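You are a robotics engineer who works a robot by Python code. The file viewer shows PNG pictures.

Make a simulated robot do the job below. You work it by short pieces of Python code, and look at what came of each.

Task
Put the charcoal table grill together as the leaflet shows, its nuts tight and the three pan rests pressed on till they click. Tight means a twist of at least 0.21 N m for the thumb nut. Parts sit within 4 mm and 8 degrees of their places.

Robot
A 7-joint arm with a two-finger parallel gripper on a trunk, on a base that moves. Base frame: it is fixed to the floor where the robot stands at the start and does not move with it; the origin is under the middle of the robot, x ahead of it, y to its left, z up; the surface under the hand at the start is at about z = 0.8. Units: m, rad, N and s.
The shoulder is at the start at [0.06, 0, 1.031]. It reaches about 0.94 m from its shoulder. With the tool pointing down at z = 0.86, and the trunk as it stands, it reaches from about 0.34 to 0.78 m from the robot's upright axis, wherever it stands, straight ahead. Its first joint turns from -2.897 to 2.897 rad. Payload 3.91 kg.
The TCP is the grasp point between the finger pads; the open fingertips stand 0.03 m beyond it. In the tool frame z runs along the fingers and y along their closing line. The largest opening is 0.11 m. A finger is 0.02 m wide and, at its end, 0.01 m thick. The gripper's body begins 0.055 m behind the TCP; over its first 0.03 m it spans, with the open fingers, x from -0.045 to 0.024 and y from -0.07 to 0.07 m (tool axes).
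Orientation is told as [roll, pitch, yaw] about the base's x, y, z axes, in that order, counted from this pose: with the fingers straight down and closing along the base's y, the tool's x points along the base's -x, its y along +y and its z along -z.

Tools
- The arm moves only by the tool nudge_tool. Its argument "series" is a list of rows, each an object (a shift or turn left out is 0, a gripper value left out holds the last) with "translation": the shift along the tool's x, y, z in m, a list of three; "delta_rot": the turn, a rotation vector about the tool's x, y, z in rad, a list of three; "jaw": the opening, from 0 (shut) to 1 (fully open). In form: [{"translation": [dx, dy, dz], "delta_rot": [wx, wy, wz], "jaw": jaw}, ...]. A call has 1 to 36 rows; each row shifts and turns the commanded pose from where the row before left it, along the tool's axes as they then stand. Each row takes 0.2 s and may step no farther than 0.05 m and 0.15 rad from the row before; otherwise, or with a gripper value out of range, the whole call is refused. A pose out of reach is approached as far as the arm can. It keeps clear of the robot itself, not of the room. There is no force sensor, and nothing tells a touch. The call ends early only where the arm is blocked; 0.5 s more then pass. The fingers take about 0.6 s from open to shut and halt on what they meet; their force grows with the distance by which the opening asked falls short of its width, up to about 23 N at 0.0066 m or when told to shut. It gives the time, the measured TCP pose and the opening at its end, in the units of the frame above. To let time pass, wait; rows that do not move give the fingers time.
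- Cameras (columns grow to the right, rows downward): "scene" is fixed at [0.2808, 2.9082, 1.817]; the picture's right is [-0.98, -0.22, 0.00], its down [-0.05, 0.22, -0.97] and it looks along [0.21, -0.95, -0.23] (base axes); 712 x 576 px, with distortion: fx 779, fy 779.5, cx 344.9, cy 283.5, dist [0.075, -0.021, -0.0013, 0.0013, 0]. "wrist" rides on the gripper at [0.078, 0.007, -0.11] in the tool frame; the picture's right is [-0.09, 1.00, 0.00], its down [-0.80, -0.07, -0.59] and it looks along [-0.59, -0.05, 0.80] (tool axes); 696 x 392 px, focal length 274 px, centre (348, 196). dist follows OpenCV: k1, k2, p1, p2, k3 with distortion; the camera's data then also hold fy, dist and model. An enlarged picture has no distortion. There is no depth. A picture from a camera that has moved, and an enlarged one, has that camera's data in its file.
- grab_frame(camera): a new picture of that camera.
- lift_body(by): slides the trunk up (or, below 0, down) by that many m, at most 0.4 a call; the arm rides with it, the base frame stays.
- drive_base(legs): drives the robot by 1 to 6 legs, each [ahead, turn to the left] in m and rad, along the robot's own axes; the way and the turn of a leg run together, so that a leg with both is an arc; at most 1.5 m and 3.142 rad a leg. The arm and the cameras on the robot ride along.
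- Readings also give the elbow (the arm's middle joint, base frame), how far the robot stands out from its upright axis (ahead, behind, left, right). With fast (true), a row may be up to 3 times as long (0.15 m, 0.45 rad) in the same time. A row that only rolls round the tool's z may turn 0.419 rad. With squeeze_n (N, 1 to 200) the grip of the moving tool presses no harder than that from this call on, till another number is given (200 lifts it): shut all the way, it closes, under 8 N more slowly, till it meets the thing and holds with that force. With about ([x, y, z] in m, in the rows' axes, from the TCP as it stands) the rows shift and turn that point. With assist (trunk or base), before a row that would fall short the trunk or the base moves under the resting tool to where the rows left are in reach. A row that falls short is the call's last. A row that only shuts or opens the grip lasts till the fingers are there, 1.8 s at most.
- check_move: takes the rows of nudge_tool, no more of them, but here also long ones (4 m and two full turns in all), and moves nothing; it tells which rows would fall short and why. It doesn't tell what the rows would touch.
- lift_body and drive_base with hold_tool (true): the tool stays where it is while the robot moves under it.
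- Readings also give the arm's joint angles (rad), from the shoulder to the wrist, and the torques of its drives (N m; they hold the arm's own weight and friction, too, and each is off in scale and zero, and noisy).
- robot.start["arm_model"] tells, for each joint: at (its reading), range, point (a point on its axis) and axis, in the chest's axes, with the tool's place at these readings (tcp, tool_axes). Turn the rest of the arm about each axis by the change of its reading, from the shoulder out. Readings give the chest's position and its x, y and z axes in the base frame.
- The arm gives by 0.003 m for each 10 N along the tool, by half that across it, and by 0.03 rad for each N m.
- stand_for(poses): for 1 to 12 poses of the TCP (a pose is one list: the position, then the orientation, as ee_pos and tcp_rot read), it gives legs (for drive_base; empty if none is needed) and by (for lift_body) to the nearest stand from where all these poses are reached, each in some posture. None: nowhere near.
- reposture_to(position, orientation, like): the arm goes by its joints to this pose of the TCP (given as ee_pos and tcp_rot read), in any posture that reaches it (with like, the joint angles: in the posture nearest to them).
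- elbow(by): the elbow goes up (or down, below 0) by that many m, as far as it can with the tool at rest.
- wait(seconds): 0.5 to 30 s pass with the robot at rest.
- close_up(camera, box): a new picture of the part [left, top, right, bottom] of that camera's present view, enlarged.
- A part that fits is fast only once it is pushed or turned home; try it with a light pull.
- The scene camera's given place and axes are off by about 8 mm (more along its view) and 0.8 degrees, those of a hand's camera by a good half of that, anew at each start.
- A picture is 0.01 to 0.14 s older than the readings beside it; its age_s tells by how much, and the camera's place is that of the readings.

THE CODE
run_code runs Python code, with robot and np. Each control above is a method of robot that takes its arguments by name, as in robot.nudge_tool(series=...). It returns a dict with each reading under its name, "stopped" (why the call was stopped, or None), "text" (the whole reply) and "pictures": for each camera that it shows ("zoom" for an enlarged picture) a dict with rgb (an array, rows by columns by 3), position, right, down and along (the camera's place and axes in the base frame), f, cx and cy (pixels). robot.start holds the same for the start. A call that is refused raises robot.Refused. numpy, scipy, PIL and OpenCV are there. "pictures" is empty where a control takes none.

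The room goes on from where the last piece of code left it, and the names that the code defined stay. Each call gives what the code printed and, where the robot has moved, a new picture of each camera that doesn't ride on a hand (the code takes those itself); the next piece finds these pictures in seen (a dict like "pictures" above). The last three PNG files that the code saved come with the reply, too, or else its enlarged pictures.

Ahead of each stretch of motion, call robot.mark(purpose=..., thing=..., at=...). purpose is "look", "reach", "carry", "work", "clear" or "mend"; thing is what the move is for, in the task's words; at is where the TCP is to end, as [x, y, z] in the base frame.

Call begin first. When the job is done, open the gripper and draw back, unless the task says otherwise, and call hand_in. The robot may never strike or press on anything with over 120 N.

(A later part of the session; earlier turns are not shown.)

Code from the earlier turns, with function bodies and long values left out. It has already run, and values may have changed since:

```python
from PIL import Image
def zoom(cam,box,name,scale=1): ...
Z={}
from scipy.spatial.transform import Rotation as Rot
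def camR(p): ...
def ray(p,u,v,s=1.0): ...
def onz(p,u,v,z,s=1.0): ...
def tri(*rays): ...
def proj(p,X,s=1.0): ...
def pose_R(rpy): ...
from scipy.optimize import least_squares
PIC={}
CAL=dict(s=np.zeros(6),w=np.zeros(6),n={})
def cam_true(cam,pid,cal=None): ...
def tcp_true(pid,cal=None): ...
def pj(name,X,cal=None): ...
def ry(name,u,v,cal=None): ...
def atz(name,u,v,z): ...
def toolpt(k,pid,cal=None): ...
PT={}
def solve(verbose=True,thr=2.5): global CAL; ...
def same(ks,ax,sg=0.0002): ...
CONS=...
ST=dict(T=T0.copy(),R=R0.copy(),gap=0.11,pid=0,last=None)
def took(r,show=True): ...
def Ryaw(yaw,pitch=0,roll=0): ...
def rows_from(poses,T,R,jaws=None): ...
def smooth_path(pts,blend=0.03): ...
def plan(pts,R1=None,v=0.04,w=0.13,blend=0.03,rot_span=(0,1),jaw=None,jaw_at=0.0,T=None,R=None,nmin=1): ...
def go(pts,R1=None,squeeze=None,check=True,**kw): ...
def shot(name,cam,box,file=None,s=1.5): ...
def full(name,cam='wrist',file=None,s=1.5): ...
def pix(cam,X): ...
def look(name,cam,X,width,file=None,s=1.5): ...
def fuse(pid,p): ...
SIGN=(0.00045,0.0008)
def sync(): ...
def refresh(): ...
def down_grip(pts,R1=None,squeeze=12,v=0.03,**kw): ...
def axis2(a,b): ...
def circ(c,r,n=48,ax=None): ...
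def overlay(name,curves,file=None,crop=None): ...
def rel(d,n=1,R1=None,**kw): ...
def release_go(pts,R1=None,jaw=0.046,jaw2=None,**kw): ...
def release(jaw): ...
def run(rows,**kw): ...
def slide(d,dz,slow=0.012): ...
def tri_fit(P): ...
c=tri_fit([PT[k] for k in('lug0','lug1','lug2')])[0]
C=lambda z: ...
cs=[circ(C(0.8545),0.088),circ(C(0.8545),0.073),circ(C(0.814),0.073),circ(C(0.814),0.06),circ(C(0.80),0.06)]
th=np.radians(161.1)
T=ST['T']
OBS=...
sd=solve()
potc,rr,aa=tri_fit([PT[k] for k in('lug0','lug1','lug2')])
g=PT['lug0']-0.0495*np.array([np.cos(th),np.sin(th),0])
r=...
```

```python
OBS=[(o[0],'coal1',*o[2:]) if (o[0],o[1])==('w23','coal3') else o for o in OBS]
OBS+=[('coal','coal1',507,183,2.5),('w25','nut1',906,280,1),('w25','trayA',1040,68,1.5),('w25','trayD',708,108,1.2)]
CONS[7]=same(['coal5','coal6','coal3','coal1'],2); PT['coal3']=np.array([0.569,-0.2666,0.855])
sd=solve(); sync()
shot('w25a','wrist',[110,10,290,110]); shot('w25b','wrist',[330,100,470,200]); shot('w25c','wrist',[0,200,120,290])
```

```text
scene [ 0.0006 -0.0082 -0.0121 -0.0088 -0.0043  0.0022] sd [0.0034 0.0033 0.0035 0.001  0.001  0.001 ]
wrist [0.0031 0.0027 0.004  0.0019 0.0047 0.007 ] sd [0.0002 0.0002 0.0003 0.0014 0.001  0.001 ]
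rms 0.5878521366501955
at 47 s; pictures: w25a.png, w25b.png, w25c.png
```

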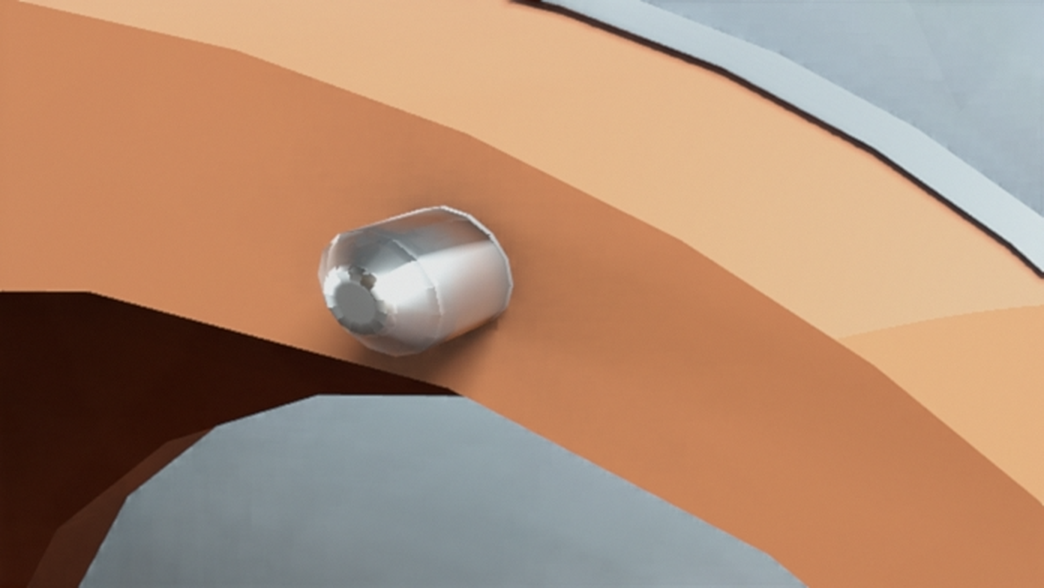

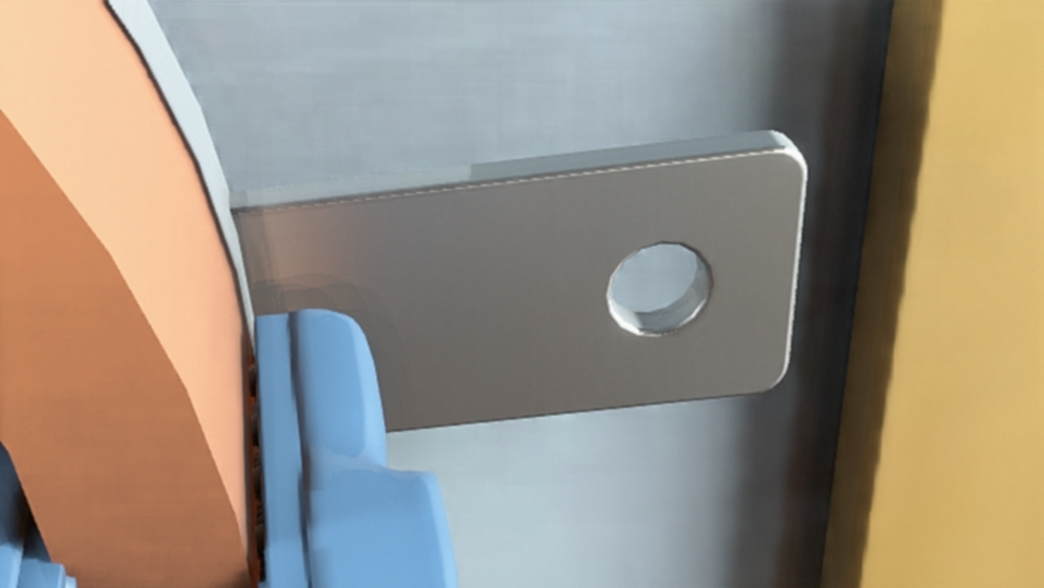

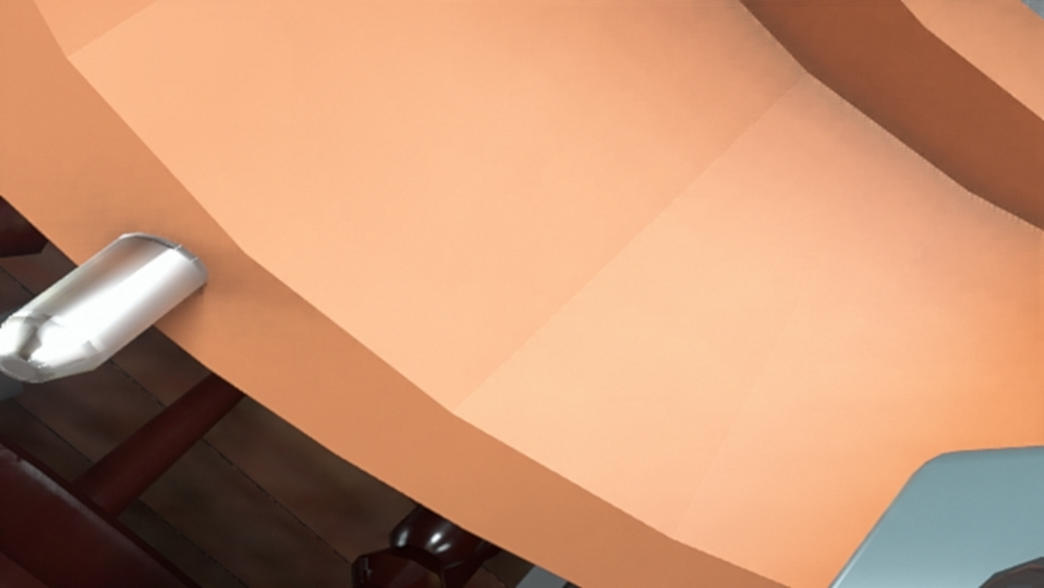

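```python
def pol(r,a,z): return np.array([r*np.cos(np.radians(a)),r*np.sin(np.radians(a)),z])
POT={'l0':pol(0.13,0,0.004),'l1':pol(0.13,-120,0.004),'l2':pol(0.13,120,0.004),'pA':pol(0.0805,60,0.0645),'pB':pol(0.0805,-60,0.0645),'pC':pol(0.0805,180,0.0645)}
def fitpose(model,obs,c0,R0_,noise=True,verbose=True,prior=None):
    pids=sorted({PIC[o[0]][2] for o in obs if PIC[o[0]][1]=='wrist'})
    def res(x):
        Rr=Rot.from_rotvec(x[3:6]).as_matrix()@R0_; r=[]
        cal=dict(CAL); cal['n']=dict(CAL['n'])
        for j,i in enumerate(pids): cal['n'][i]=CAL['n'].get(i,np.zeros(6))+x[6+6*j:12+6*j]
        for n,k,u,v,sg in obs:
            X=model[k] if k in model else None
            X=c0+x[:3]+Rr@X if X is not None else PT[k]
            r.append((pj(n,X,cal)-[u,v])/sg)
        r.append(x[6:]/np.tile(np.repeat(SIGN,3),len(pids))/(1 if noise else 1e-3))
        r.append(x[:6]/(np.array(prior) if prior is not None else 1.0))
        return np.concatenate(r)
    s=least_squares(res,np.zeros(6+6*len(pids)),x_scale=0.001)
    sd=np.sqrt(np.diag(np.linalg.inv(s.jac.T@s.jac)))
    if verbose: print('res',np.round(s.fun[:2*len(obs)],1),'sd',sd[:6],'noise',s.x[6:])
    x=s.x
    if noise:
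        for j,i in enumerate(pids): CAL['n'][i]=CAL['n'].get(i,np.zeros(6))+x[6+6*j:12+6*j]
    return c0+x[:3],Rot.from_rotvec(x[3:6]).as_matrix()@R0_
Rz=lambda a:Rot.from_rotvec([0,0,a]).as_matrix()
# check of the model on the pot as it stood
c_,R_=fitpose(POT,[('s23a','pA',666,345,1.5),('s23a','pB',517,436,1.5),('s23a','pC',285,343,1.5),('s23a','l0',820,587,1.5),('w23a','l0',781,187,2),('w23','pA',366,60,1.5),('w23','pC',131,277,1.5)],np.array([0.4692,-0.414,0.8]),Rz(th),noise=False)
print(c_,Rot.from_matrix(R_).as_euler('xyz',degrees=True))
pc,pR=fitpose(POT,[('s25a','pB',523,312,1.5),('s25a','pC',277,230,1.5),('s25a','l0',825,459,1.5),('w25b','l0',660,289,2),('w25a','pA',354,303,4),('w25c','pC',17,368,4)],np.array([0.4692,-0.414,0.83]),Rz(th))
sync()
print(pc,Rot.from_matrix(pR).as_euler('xyz',degrees=True),[pc+pR@POT[k] for k in('l0','l1','l2')])
potH=(ST['R'].T@(pc-ST['T']),ST['R'].T@pR); print(potH)
```

```text
res [-0.5  0.1 -0.1  0.9  2.1  0.2 -1.   0.1  0.7  0.6 -1.3 -0.8  0.   0.8] sd [0.0002 0.0004 0.0003 0.0049 0.0033 0.0029] noise [ 0. -0.  0.  0. -0.  0.]
[ 0.4693 -0.4146  0.8004] [  0.2732   0.0504 160.6985]
res [ 0.5 -0.3  1.9 -0.1 -1.3 -0.5 -0.3 -0.1 -0.2  0.3  0.4 -0.3] sd [0.0003 0.0005 0.0003 0.0045 0.0023 0.0022] noise [ 0.0003  0.0001 -0.0003 -0.      0.0001  0.0001]
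[ 0.4709 -0.4118  0.8281] [ -0.5785  -0.8204 163.3857] [array([ 0.3464, -0.3747,  0.834 ]), array([ 0.5655, -0.3226,  0.8323]), array([ 0.501 , -0.5383,  0.8301])]
(array([-0.002 , -0.081 ,  0.0471]), array([[ 0.0337,  0.9994,  0.0097],
       [ 0.9994, -0.0336, -0.0033],
       [-0.003 ,  0.0098, -0.9999]]))
at 47 s; pictures: none, as the robot has not moved
```

```python
bc,_,ba=tri_fit([PT[k] for k in('studF','studL','studR')]); byaw=np.radians(np.mean(ba+[120,0,240])); print(bc,np.degrees(byaw))
def tcp_for(H,c,R):
    Rt=R@H[1].T; return np.asarray(c)-Rt@H[0],Rt
Tt,Rt=tcp_for(potH,[bc[0],bc[1],0.881],Rz(byaw)); print(Tt,Rot.from_matrix(Rt@np.diag([-1.,1,-1])).as_euler('xyz'))
T=ST['T']
r=go([[T[0],T[1],0.952],[Tt[0],Tt[1],0.952],Tt],Rt,blend=0.03,v=0.03,rot_span=(0.1,0.92)); refresh(); print(ST['T'])
look('s26a','scene',[0.475,0.045,0.88],88); shot('w26b','wrist',[330,70,470,200]); full('w26')
```

```text
[0.4636 0.0444 0.8729] 101.18966904485133
[0.449  0.1243 0.9278] [-0.0033  0.0097  0.1616]
pid 26 t 51.7 pos [0.4496, 0.1251, 0.928] rot [0.0, -0.013, 0.165] gap 0.0142 stop None 
   q [-0.698, 0.487, -0.531, 1.944, 0.34, 0.784, -0.187] tq [-0.18, -18.19, -3.2, -8.55, -0.51, -0.17, 0.03]
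[0.4494 0.1262 0.9284]
at 52 s; pictures: scene, s26a.png, w26b.png, w26.png
```

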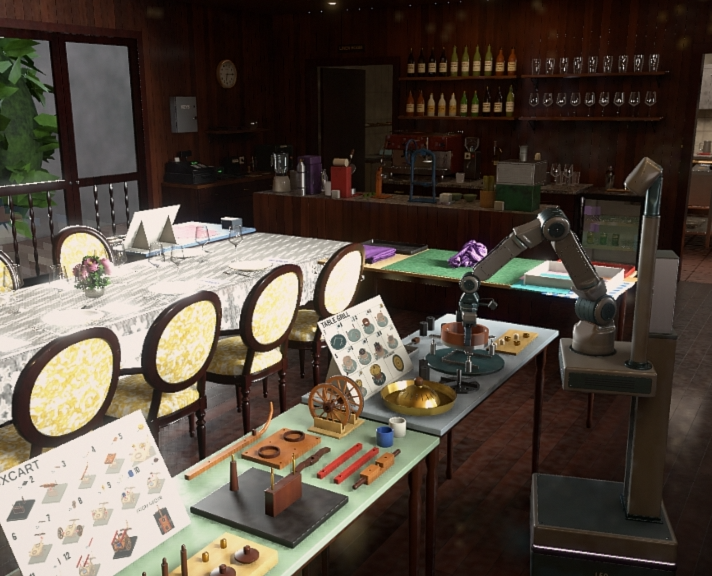

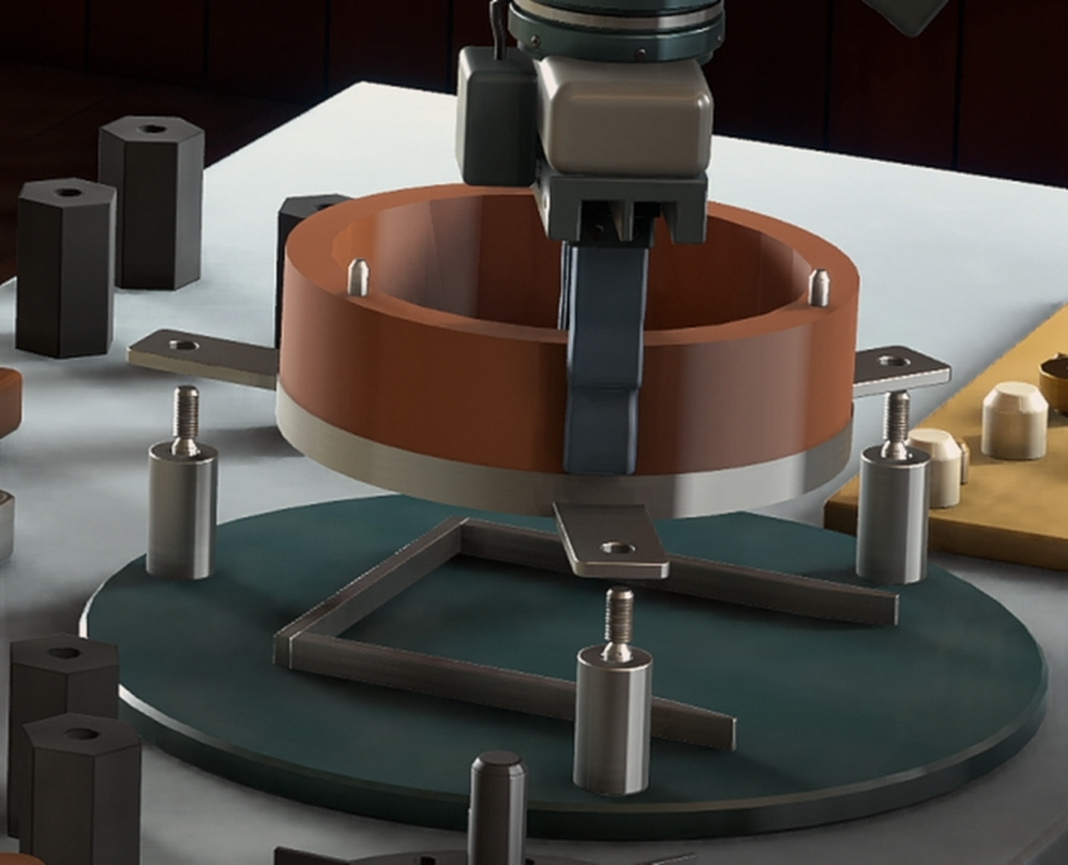

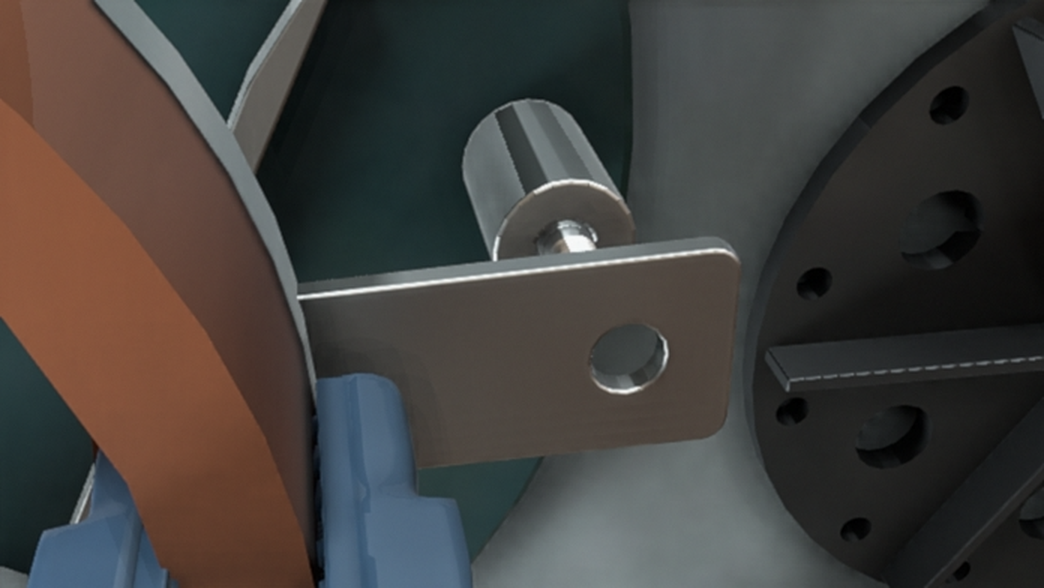

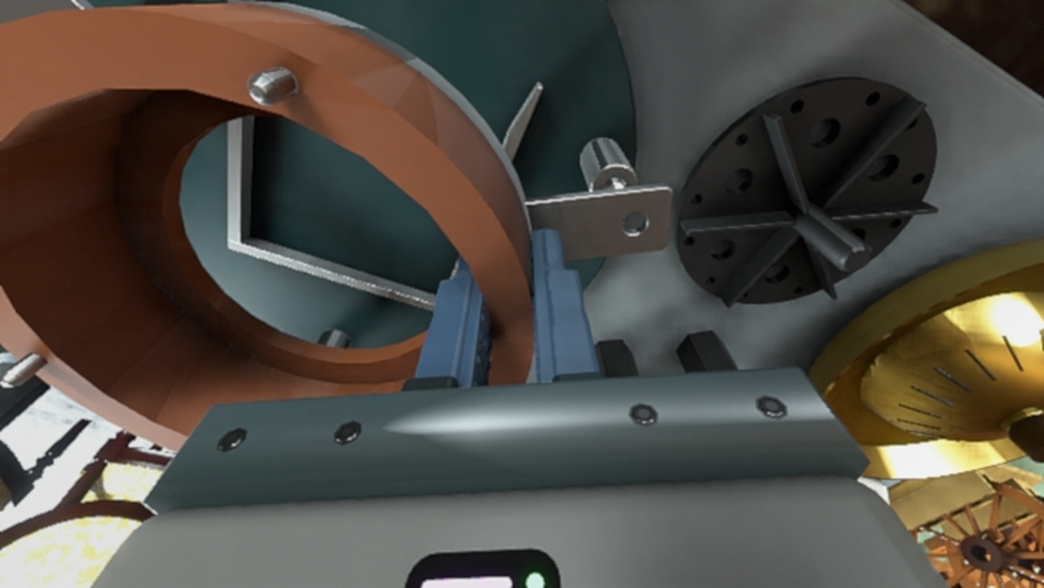

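```python
for k in 'FLR': look('s26'+k,'scene',PT['stud'+k]+[0,0,0.003],30,s=1.0)
```

```text
at 52 s; pictures: s26F.png, s26L.png, s26R.png
```

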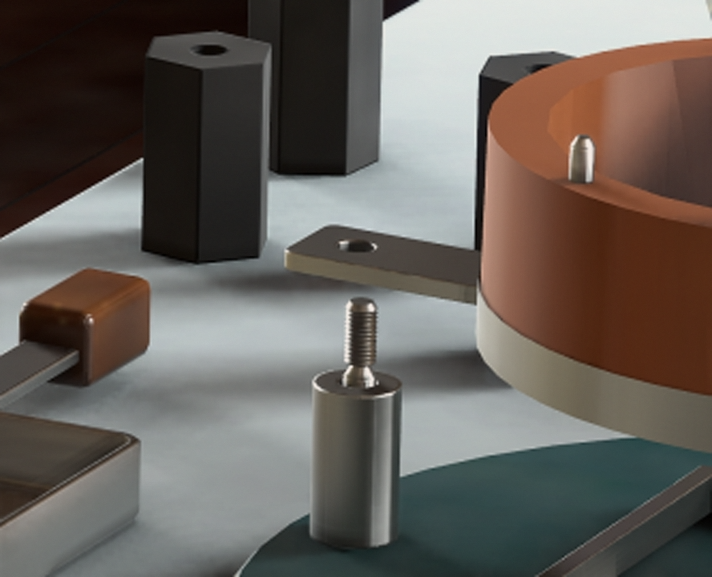

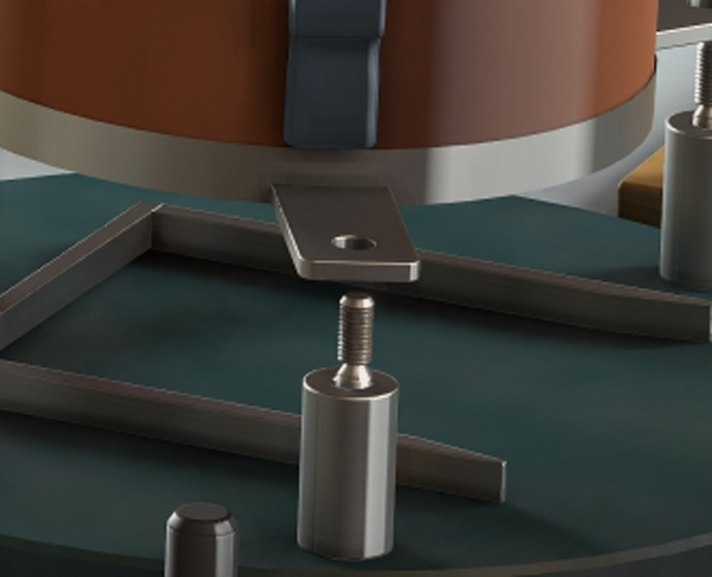

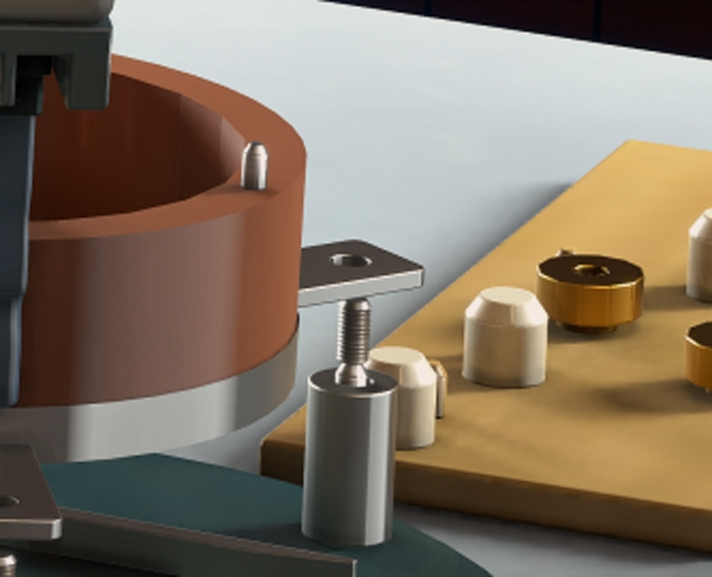

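```python
OBS+=[('s26F','studF',361.5,300.5,1),('s26L','studL',357.5,296,1),('s26R','studR',354.3,300.5,1.5),('w26','gratepost',854,261,1.5)]
sd=solve(); sync()
PT['slL']=np.r_[PT['studL'][:2],0.8515]
obs=[('s26F','l1',357,246,1),('s26L','l0',353.5,242,1),('s26R','l2',351,260,1),('s26F','pB',582,135.5,1.5),('s26R','pA',255,143,1.5),
     ('w26b','l0',628,358,2),('w26','pA',264,91,1.5),('w26b','slL',564.5,243,3)]
pc,pR=fitpose(POT,obs,np.array([0.4637,0.0445,0.881]),Rz(byaw)); sync()
print(pc,Rot.from_matrix(pR).as_euler('xyz',degrees=True))
for l,k in(('l1','F'),('l0','L'),('l2','R')): print(k,pc+pR@POT[l]-PT['stud'+k])
potH=(ST['R'].T@(pc-ST['T']),ST['R'].T@pR); print(potH)
cs=[circ(PT['slL'],0.011),circ(PT['slL']-[0,0,0.04],0.011),circ(PT['slL']+[0,0,0.002],0.004),circ(pc+pR@POT['l0'],0.0048),circ(PT['studL'],0.003)]
overlay('w26b',cs,'a.png')
```

```text
scene [ 0.0015 -0.0084 -0.012  -0.0089 -0.004   0.002 ] sd [0.0033 0.0033 0.0034 0.001  0.001  0.001 ]
wrist [0.0031 0.0027 0.004  0.0021 0.0047 0.0071] sd [0.0002 0.0002 0.0003 0.0014 0.001  0.001 ]
rms 0.5886519387461202
res [ 0.8 -0.6 -1.1  0.2 -0.3 -0.2  2.1  1.8 -0.9  1.4  1.7  0.2 -2.3  1.2 -0.5 -0.1] sd [0.0001 0.0004 0.0002 0.0014 0.0014 0.0013] noise [ 0.0002 -0.0005  0.0013  0.0001  0.0002  0.0004]
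[0.465  0.047  0.8821] [ -1.0429  -0.2898 101.1665]
F [0.001  0.0024 0.015 ]
L [0.0013 0.0028 0.0139]
R [0.0014 0.0024 0.011 ]
(array([-0.0017, -0.0804,  0.0476]), array([[ 0.0293,  0.9996,  0.0046],
       [ 0.9996, -0.0292, -0.0046],
       [-0.0045,  0.0048, -1.    ]]))
at 52 s; pictures: a.png
```

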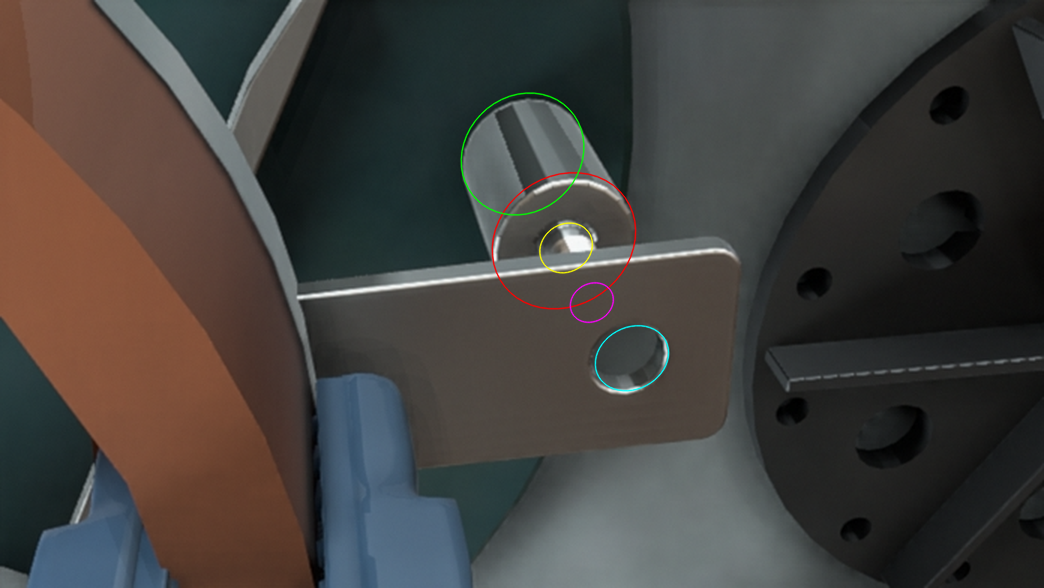

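```python
sd=solve(False)
obs[-1]=('w26b','slL',563.5,249,2)
pc,pR=fitpose(POT,obs,np.array([0.4637,0.0445,0.881]),Rz(byaw)); sync()
print(pc,Rot.from_matrix(pR).as_euler('xyz',degrees=True))
for l,k in(('l1','F'),('l0','L'),('l2','R')): print(k,pc+pR@POT[l]-PT['stud'+k])
potH=(ST['R'].T@(pc-ST['T']),ST['R'].T@pR)
bc,_,ba=tri_fit([PT[k] for k in('studF','studL','studR')]); byaw=np.radians(np.mean(ba+[120,0,240]))
Tt,Rt=tcp_for(potH,[bc[0],bc[1],0.8760],Rz(byaw)); print(Tt-ST['T'],Rot.from_matrix(Rt@ST['R'].T).as_rotvec())
r=go([Tt],Rt,nmin=3); refresh(); print(ST['T'])
for k in 'FLR': look('s27'+k,'scene',PT['stud'+k]+[0,0,0.003],30,s=1.0)
shot('w27b','wrist',[330,70,470,200])
a=np.hstack([np.array(Image.open('s27%s.png'%k))[100:480,180:540] for k in 'FLR']); Image.fromarray(a).save('a.png')
```

```text
res [ 0.9 -0.7 -0.5  0.5 -0.4 -0.2  2.4  1.9 -0.6  1.5  1.5  0.8 -2.3  1.8 -0.2 -2. ] sd [0.0001 0.0003 0.0002 0.0014 0.0014 0.0013] noise [-0.0001 -0.0005  0.0011  0.      0.0005  0.0006]
[0.4649 0.0469 0.8821] [ -1.0641  -0.2697 101.2043]
F [0.001  0.0024 0.0151]
L [0.0012 0.0028 0.0139]
R [0.0014 0.0023 0.0109]
[-0.0004 -0.0021 -0.0065] [-0.0082  0.0173 -0.0002]
pid 27 t 53.2 pos [0.4485, 0.1236, 0.9213] rot [-0.013, 0.008, 0.158] gap 0.0142 stop None 
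   q [-0.696, 0.51, -0.531, 1.939, 0.335, 0.794, -0.178] tq [0.05, -19.73, -3.82, -8.24, -0.47, -0.16, 0.08]
[0.4489 0.1239 0.9211]
at 53 s; pictures: scene, s27R.png, w27b.png, a.png
```

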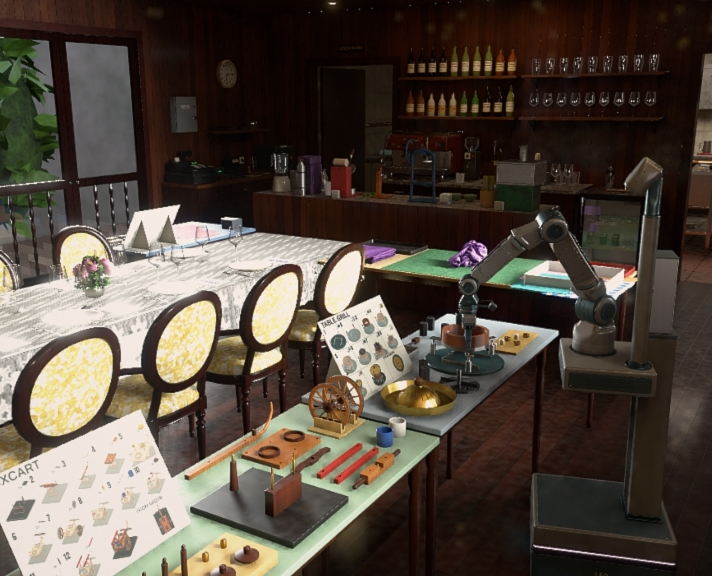

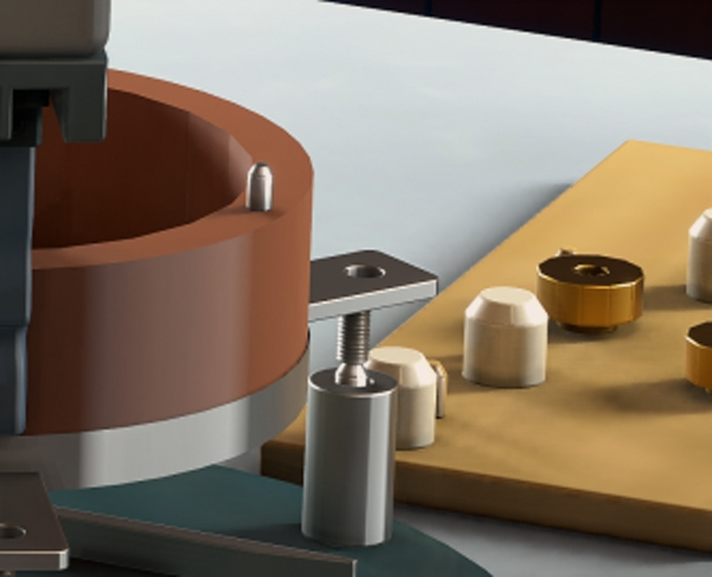

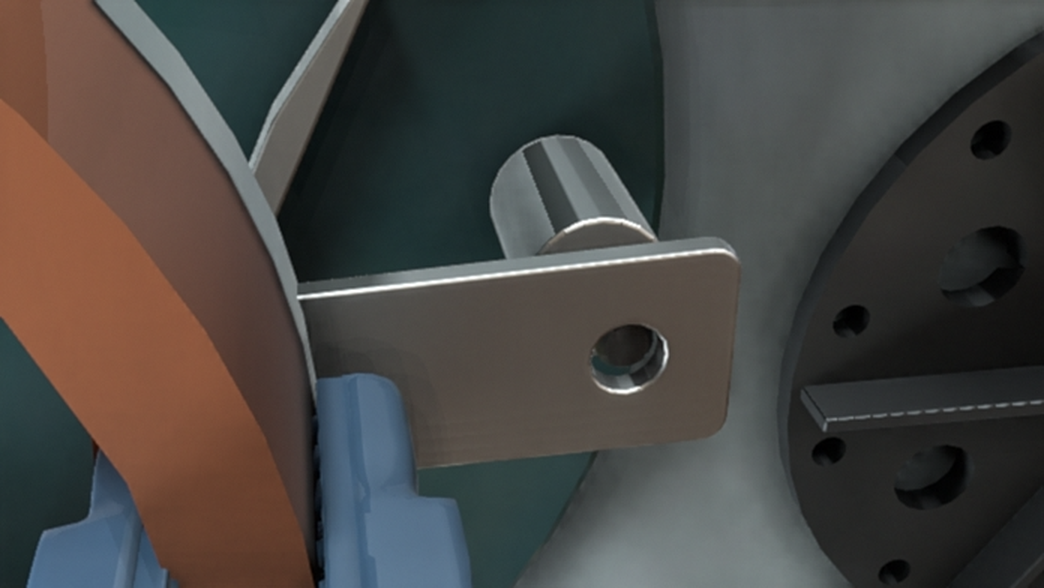

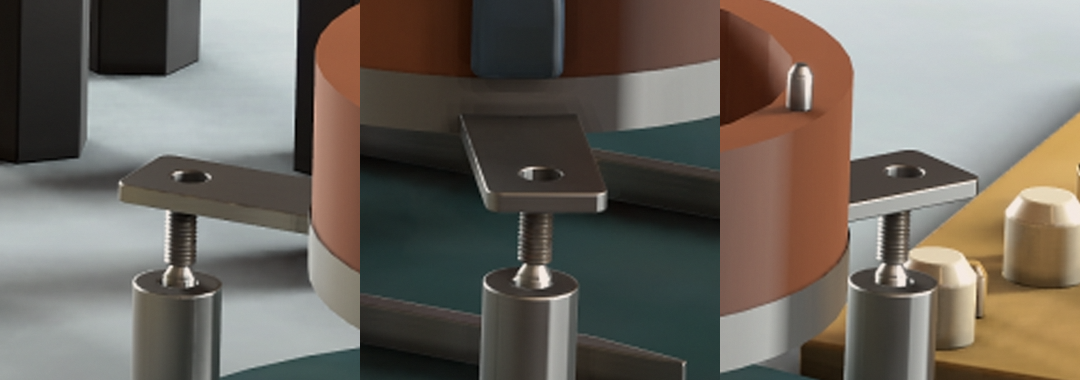

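```python
shot('w27c','wrist',[385,125,455,170],'b.png')
obs=[('s27F','l1',370,276,1),('s27L','l0',360,274,1),('s27R','l2',364,272,1),('s27R','pA',260,164,1.5),('w27b','l0',628,358,2)]
pc,pR=fitpose(POT,obs,np.array([0.4637,0.0445,0.876]),Rz(byaw),noise=False)
print(pc,Rot.from_matrix(pR).as_euler('xyz',degrees=True))
for l,k in(('l1','F'),('l0','L'),('l2','R')): print(k,pc+pR@POT[l]-PT['stud'+k])
cs=[circ(PT['slL'],0.011),circ(PT['slL']-[0,0,0.04],0.011),circ(pc+pR@POT['l0'],0.0048),circ(PT['studL'],0.003)]
overlay('w27b',cs,'a.png')
```

```text
res [ 0.7 -0.1 -0.5 -1.1 -0.2 -0.4 -1.3  1.6  0.3 -1.1] sd [0.0001 0.0002 0.0002 0.0015 0.0016 0.0013] noise [-0.  0. -0. -0.  0.  0.]
[0.4623 0.0434 0.875 ] [  0.3188   0.3196 100.7584]
F [-0.0019 -0.002   0.0059]
L [-0.0004 -0.0006  0.0054]
R [-0.0019 -0.0004  0.0072]
at 53 s; pictures: b.png, a.png
```

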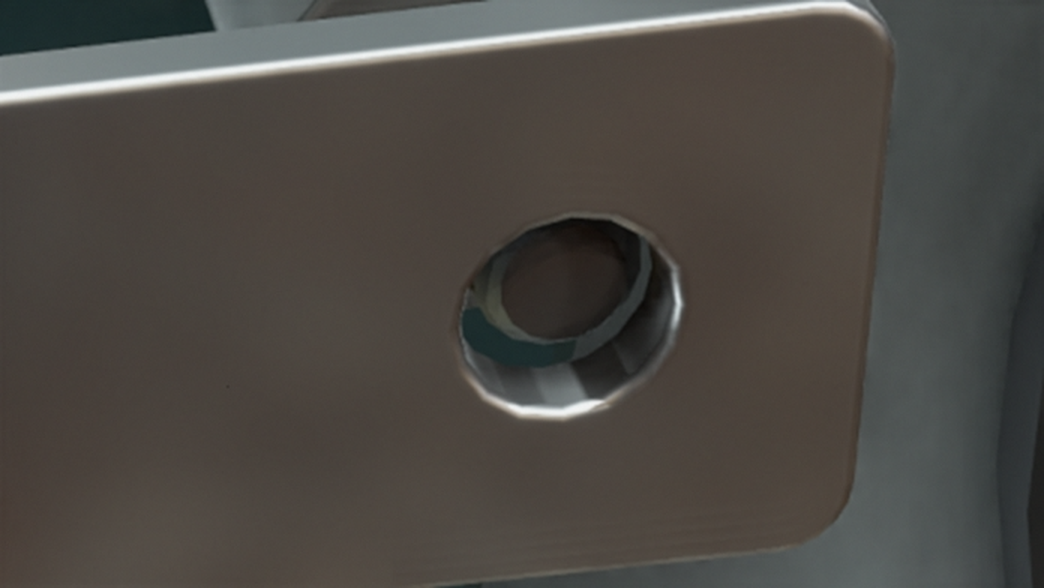

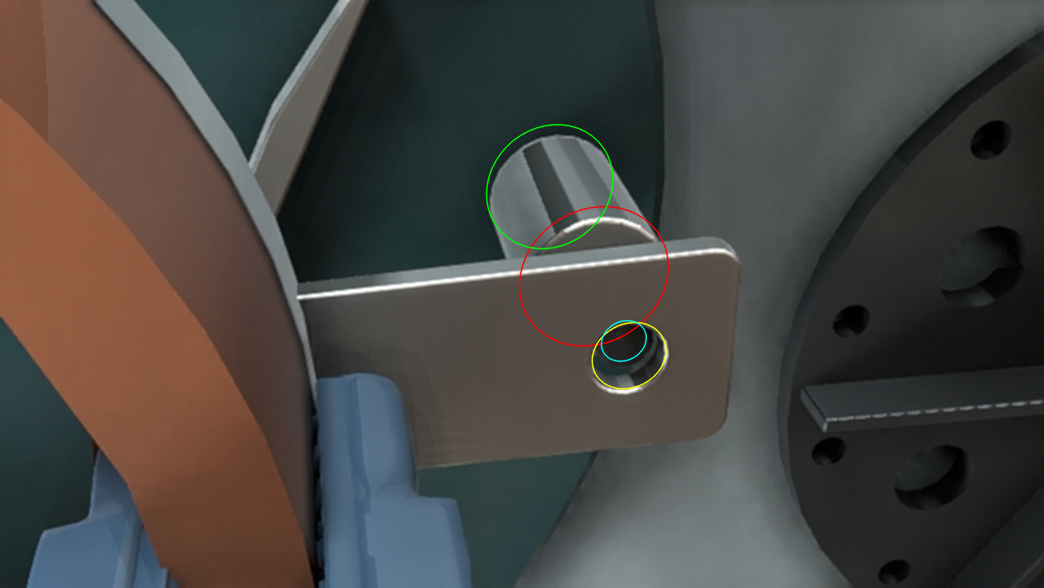

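```python
obs=[('s27F','l1',370,276,0.7),('s27L','l0',360,274,0.7),('s27R','l2',364,272,0.7),('s27R','pA',260,164,2),('w27c','l0',569,316,3),('w27c','studL',567,277,3)]
pc,pR=fitpose(POT,obs,np.array([0.4637,0.0445,0.876]),Rz(byaw)); sync()
print(pc,Rot.from_matrix(pR).as_euler('xyz',degrees=True))
for l,k in(('l1','F'),('l0','L'),('l2','R')): print(k,pc+pR@POT[l]-PT['stud'+k])
potH=(ST['R'].T@(pc-ST['T']),ST['R'].T@pR)
Tt,Rt=tcp_for(potH,[bc[0],bc[1],0.8747],Rz(byaw)); print(Tt-ST['T'],Rot.from_matrix(Rt@ST['R'].T).as_rotvec())
dv=Rot.from_matrix(Rt@ST['R'].T).as_rotvec()*np.array([0.6,0.6,0.85])
r=go([ST['T']+(Tt-ST['T'])*0.9],Rot.from_rotvec(dv).as_matrix()@ST['R'],nmin=2); refresh(); print(ST['T'])
def three(n):
    for k in 'FLR': look('s%d'%n+k,'scene',PT['stud'+k]+[0,0,0.003],30,file='tmp.png',s=1.0)
    a=np.hstack([Z['s%d'%n+k]['rgb'][190:420,266:446] for k in 'FLR']); Image.fromarray(a).resize((1080,460),Image.LANCZOS).save('a.png')
def t3(i,u,v): return (266+(u-360*i+0.5)/2-0.5,190+(v+0.5)/2-0.5)
three(28); shot('w28c','wrist',[385,125,455,170],'b.png')
```

```text
res [ 0.9 -0.  -0.2 -0.4 -0.6 -0.2 -0.9  1.6  0.1 -0.2 -0.5 -0.1] sd [0.0001 0.0002 0.0001 0.0011 0.0011 0.0009] noise [-0.0003 -0.0005 -0.0003 -0.0001  0.      0.0001]
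[0.4623 0.0429 0.8748] [  0.3023   0.3682 100.7929]
F [-0.0019 -0.0024  0.0058]
L [-0.0004 -0.001   0.0051]
R [-0.0018 -0.001   0.007 ]
[0.0006 0.0011 0.0005] [ 0.0073 -0.004   0.007 ]
pid 28 t 54.0 pos [0.4491, 0.1232, 0.9214] rot [-0.008, 0.011, 0.167] gap 0.0142 stop None 
   q [-0.688, 0.508, -0.525, 1.936, 0.337, 0.796, -0.192] tq [0.33, -18.65, -3.56, -8.82, -0.51, 0.05, 0.11]
[0.4492 0.1237 0.9214]
at 54 s; pictures: scene, tmp.png, a.png, b.png
```

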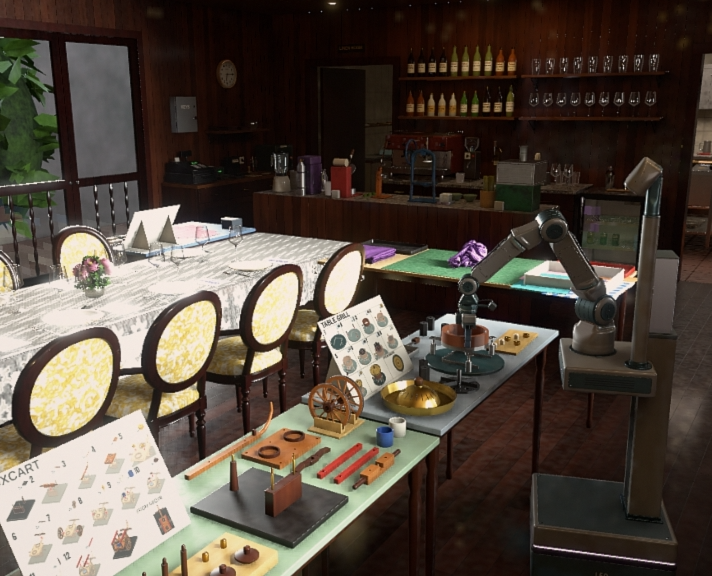

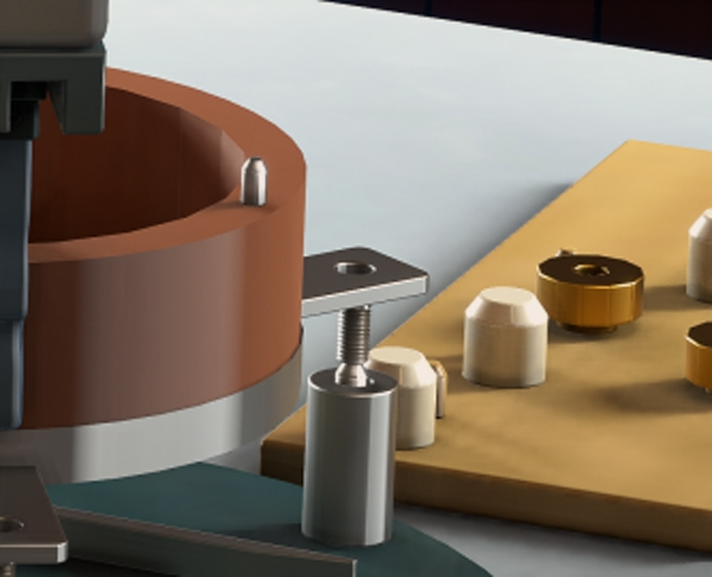

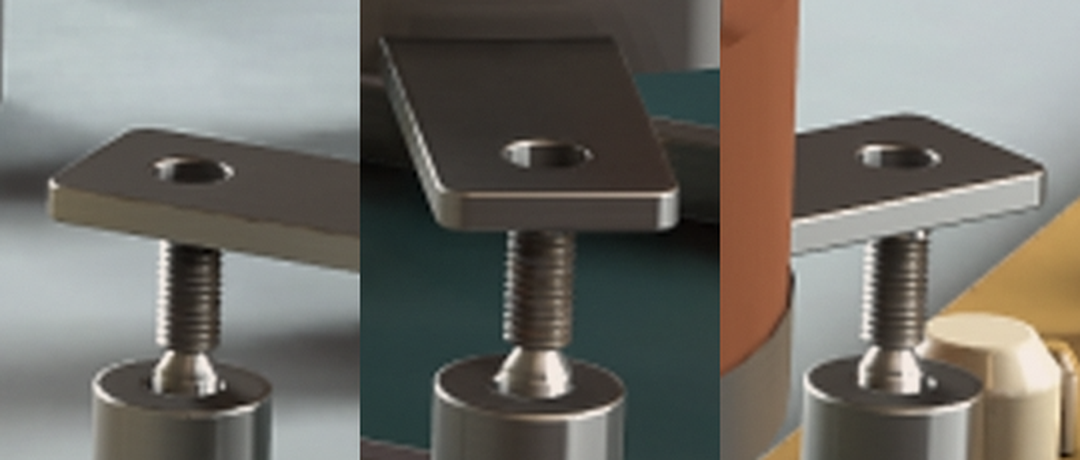

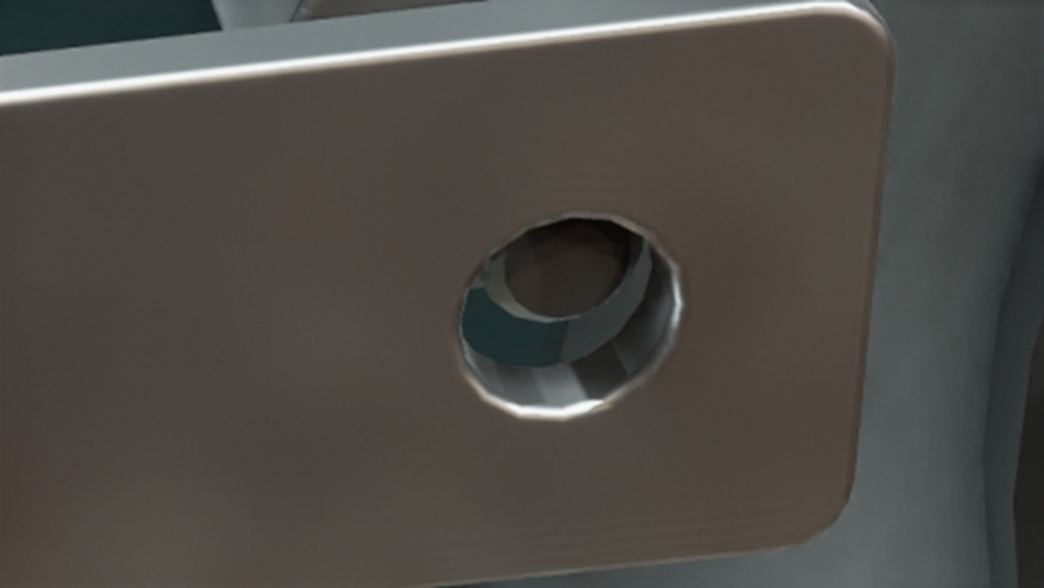

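```python
obs=[('s28F','l1',*t3(0,193,170),0.7),('s28L','l0',*t3(1,547,153),0.7),('s28R','l2',*t3(2,898,156),0.7),('s28R','pA',254,158,2),('w28c','l0',569,316,3),('w28c','studL',566,257,3)]
pc,pR=fitpose(POT,obs,np.array([0.4637,0.0445,0.876]),Rz(byaw)); sync()
print(pc,Rot.from_matrix(pR).as_euler('xyz',degrees=True))
E=np.array([pc+pR@POT[l]-PT['stud'+k] for l,k in(('l1','F'),('l0','L'),('l2','R'))]); print(E)
d=-E.mean(0); d[2]=0; print(d)
T=ST['T']; P=[T+d,T+d+[0,0,-0.002],T+d+[0,0,-0.005],T+d+[0,0,-0.008],T+d+[0,0,-0.011]]
r=run(rows_from([(p,ST['R']) for p in P],T,ST['R'])); refresh(); print(ST['T'])
three(29); shot('w29c','wrist',[385,125,455,170],'b.png')
```

```text
res [ 0.6  0.   0.  -0.2 -0.4 -0.2 -0.4  1.2  0.   0.  -0.4  0.2] sd [0.0001 0.0002 0.0001 0.0011 0.0011 0.0009] noise [ 0.0004 -0.0005  0.     -0.0001 -0.0001 -0.    ]
[0.4637 0.0428 0.8757] [  0.322    0.028  101.3489]
[[-0.     -0.0013  0.0063]
 [-0.0002 -0.0014  0.0068]
 [ 0.0005 -0.002   0.0076]]
[-0.0001  0.0016  0.    ]
pid 29 t 55.4 pos [0.4488, 0.1229, 0.9098] rot [-0.012, 0.01, 0.168] gap 0.0142 stop None 
   q [-0.684, 0.525, -0.513, 1.944, 0.346, 0.77, -0.192] tq [0.22, -19.93, -3.57, -8.26, -0.56, -0.14, 0.13]
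[0.4482 0.1238 0.91  ]
at 55 s; pictures: scene, tmp.png, a.png, b.png
```

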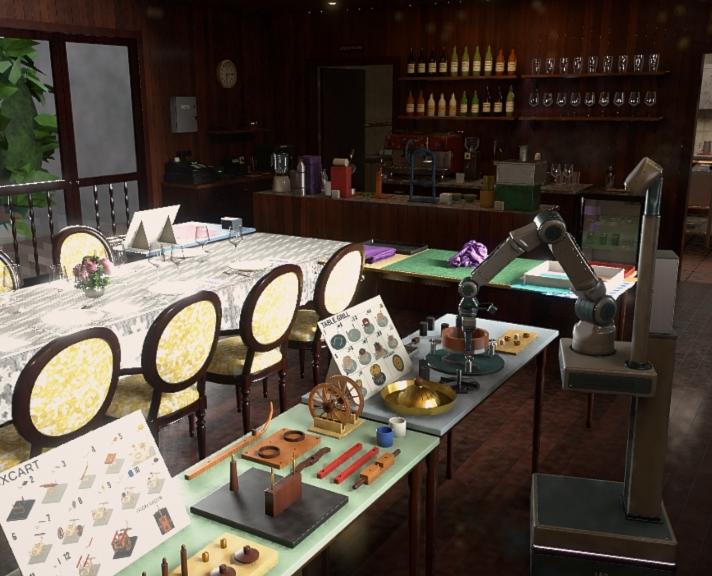

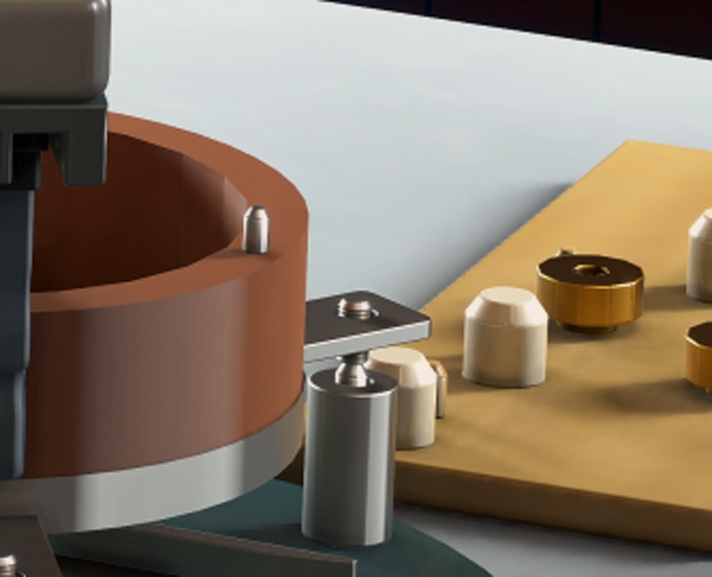

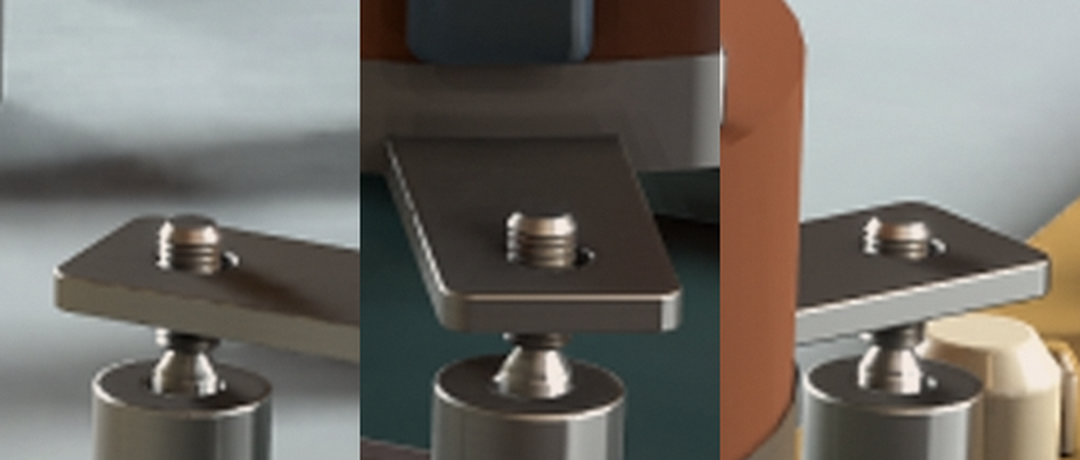

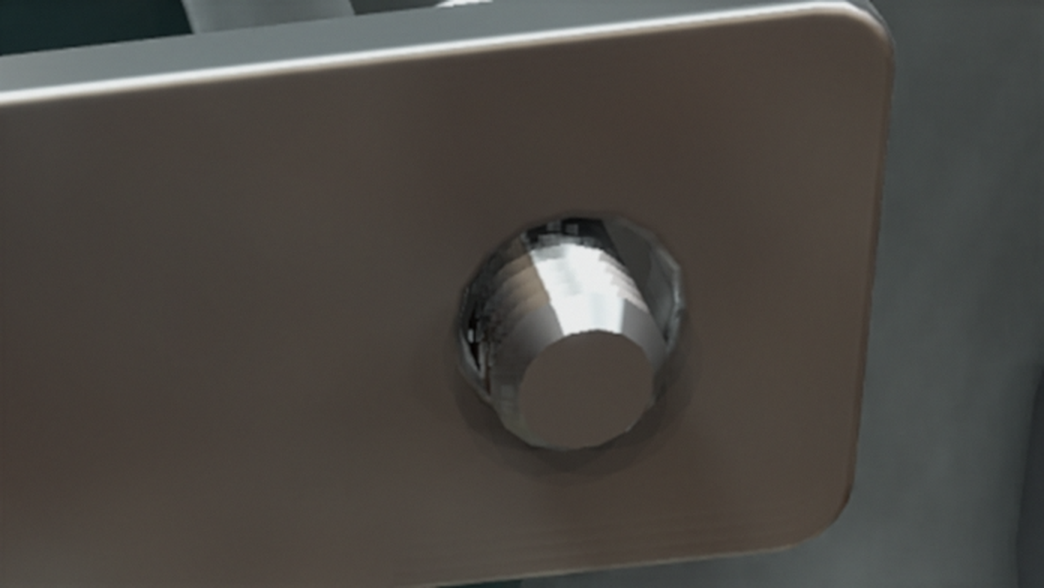

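```python
T=ST['T']; d=np.array([0.0006,0,0]); P=[T+d+[0,0,-z] for z in(0.003,0.007,0.011,0.014)]
r=run(rows_from([(p,ST['R']) for p in P],T,ST['R'])); refresh(); print(ST['T'])
three(30); shot('w30c','wrist',[370,115,470,190],'b.png')
```

```text
pid 30 t 56.8 pos [0.4488, 0.1235, 0.8992] rot [-0.009, 0.004, 0.165] gap 0.0143 stop None 
   q [-0.665, 0.545, -0.494, 1.95, 0.361, 0.742, -0.204] tq [0.22, -16.4, -2.58, -5.61, -0.54, -0.05, 0.05]
[0.4493 0.1244 0.8986]
at 57 s; pictures: scene, tmp.png, a.png, b.png
```

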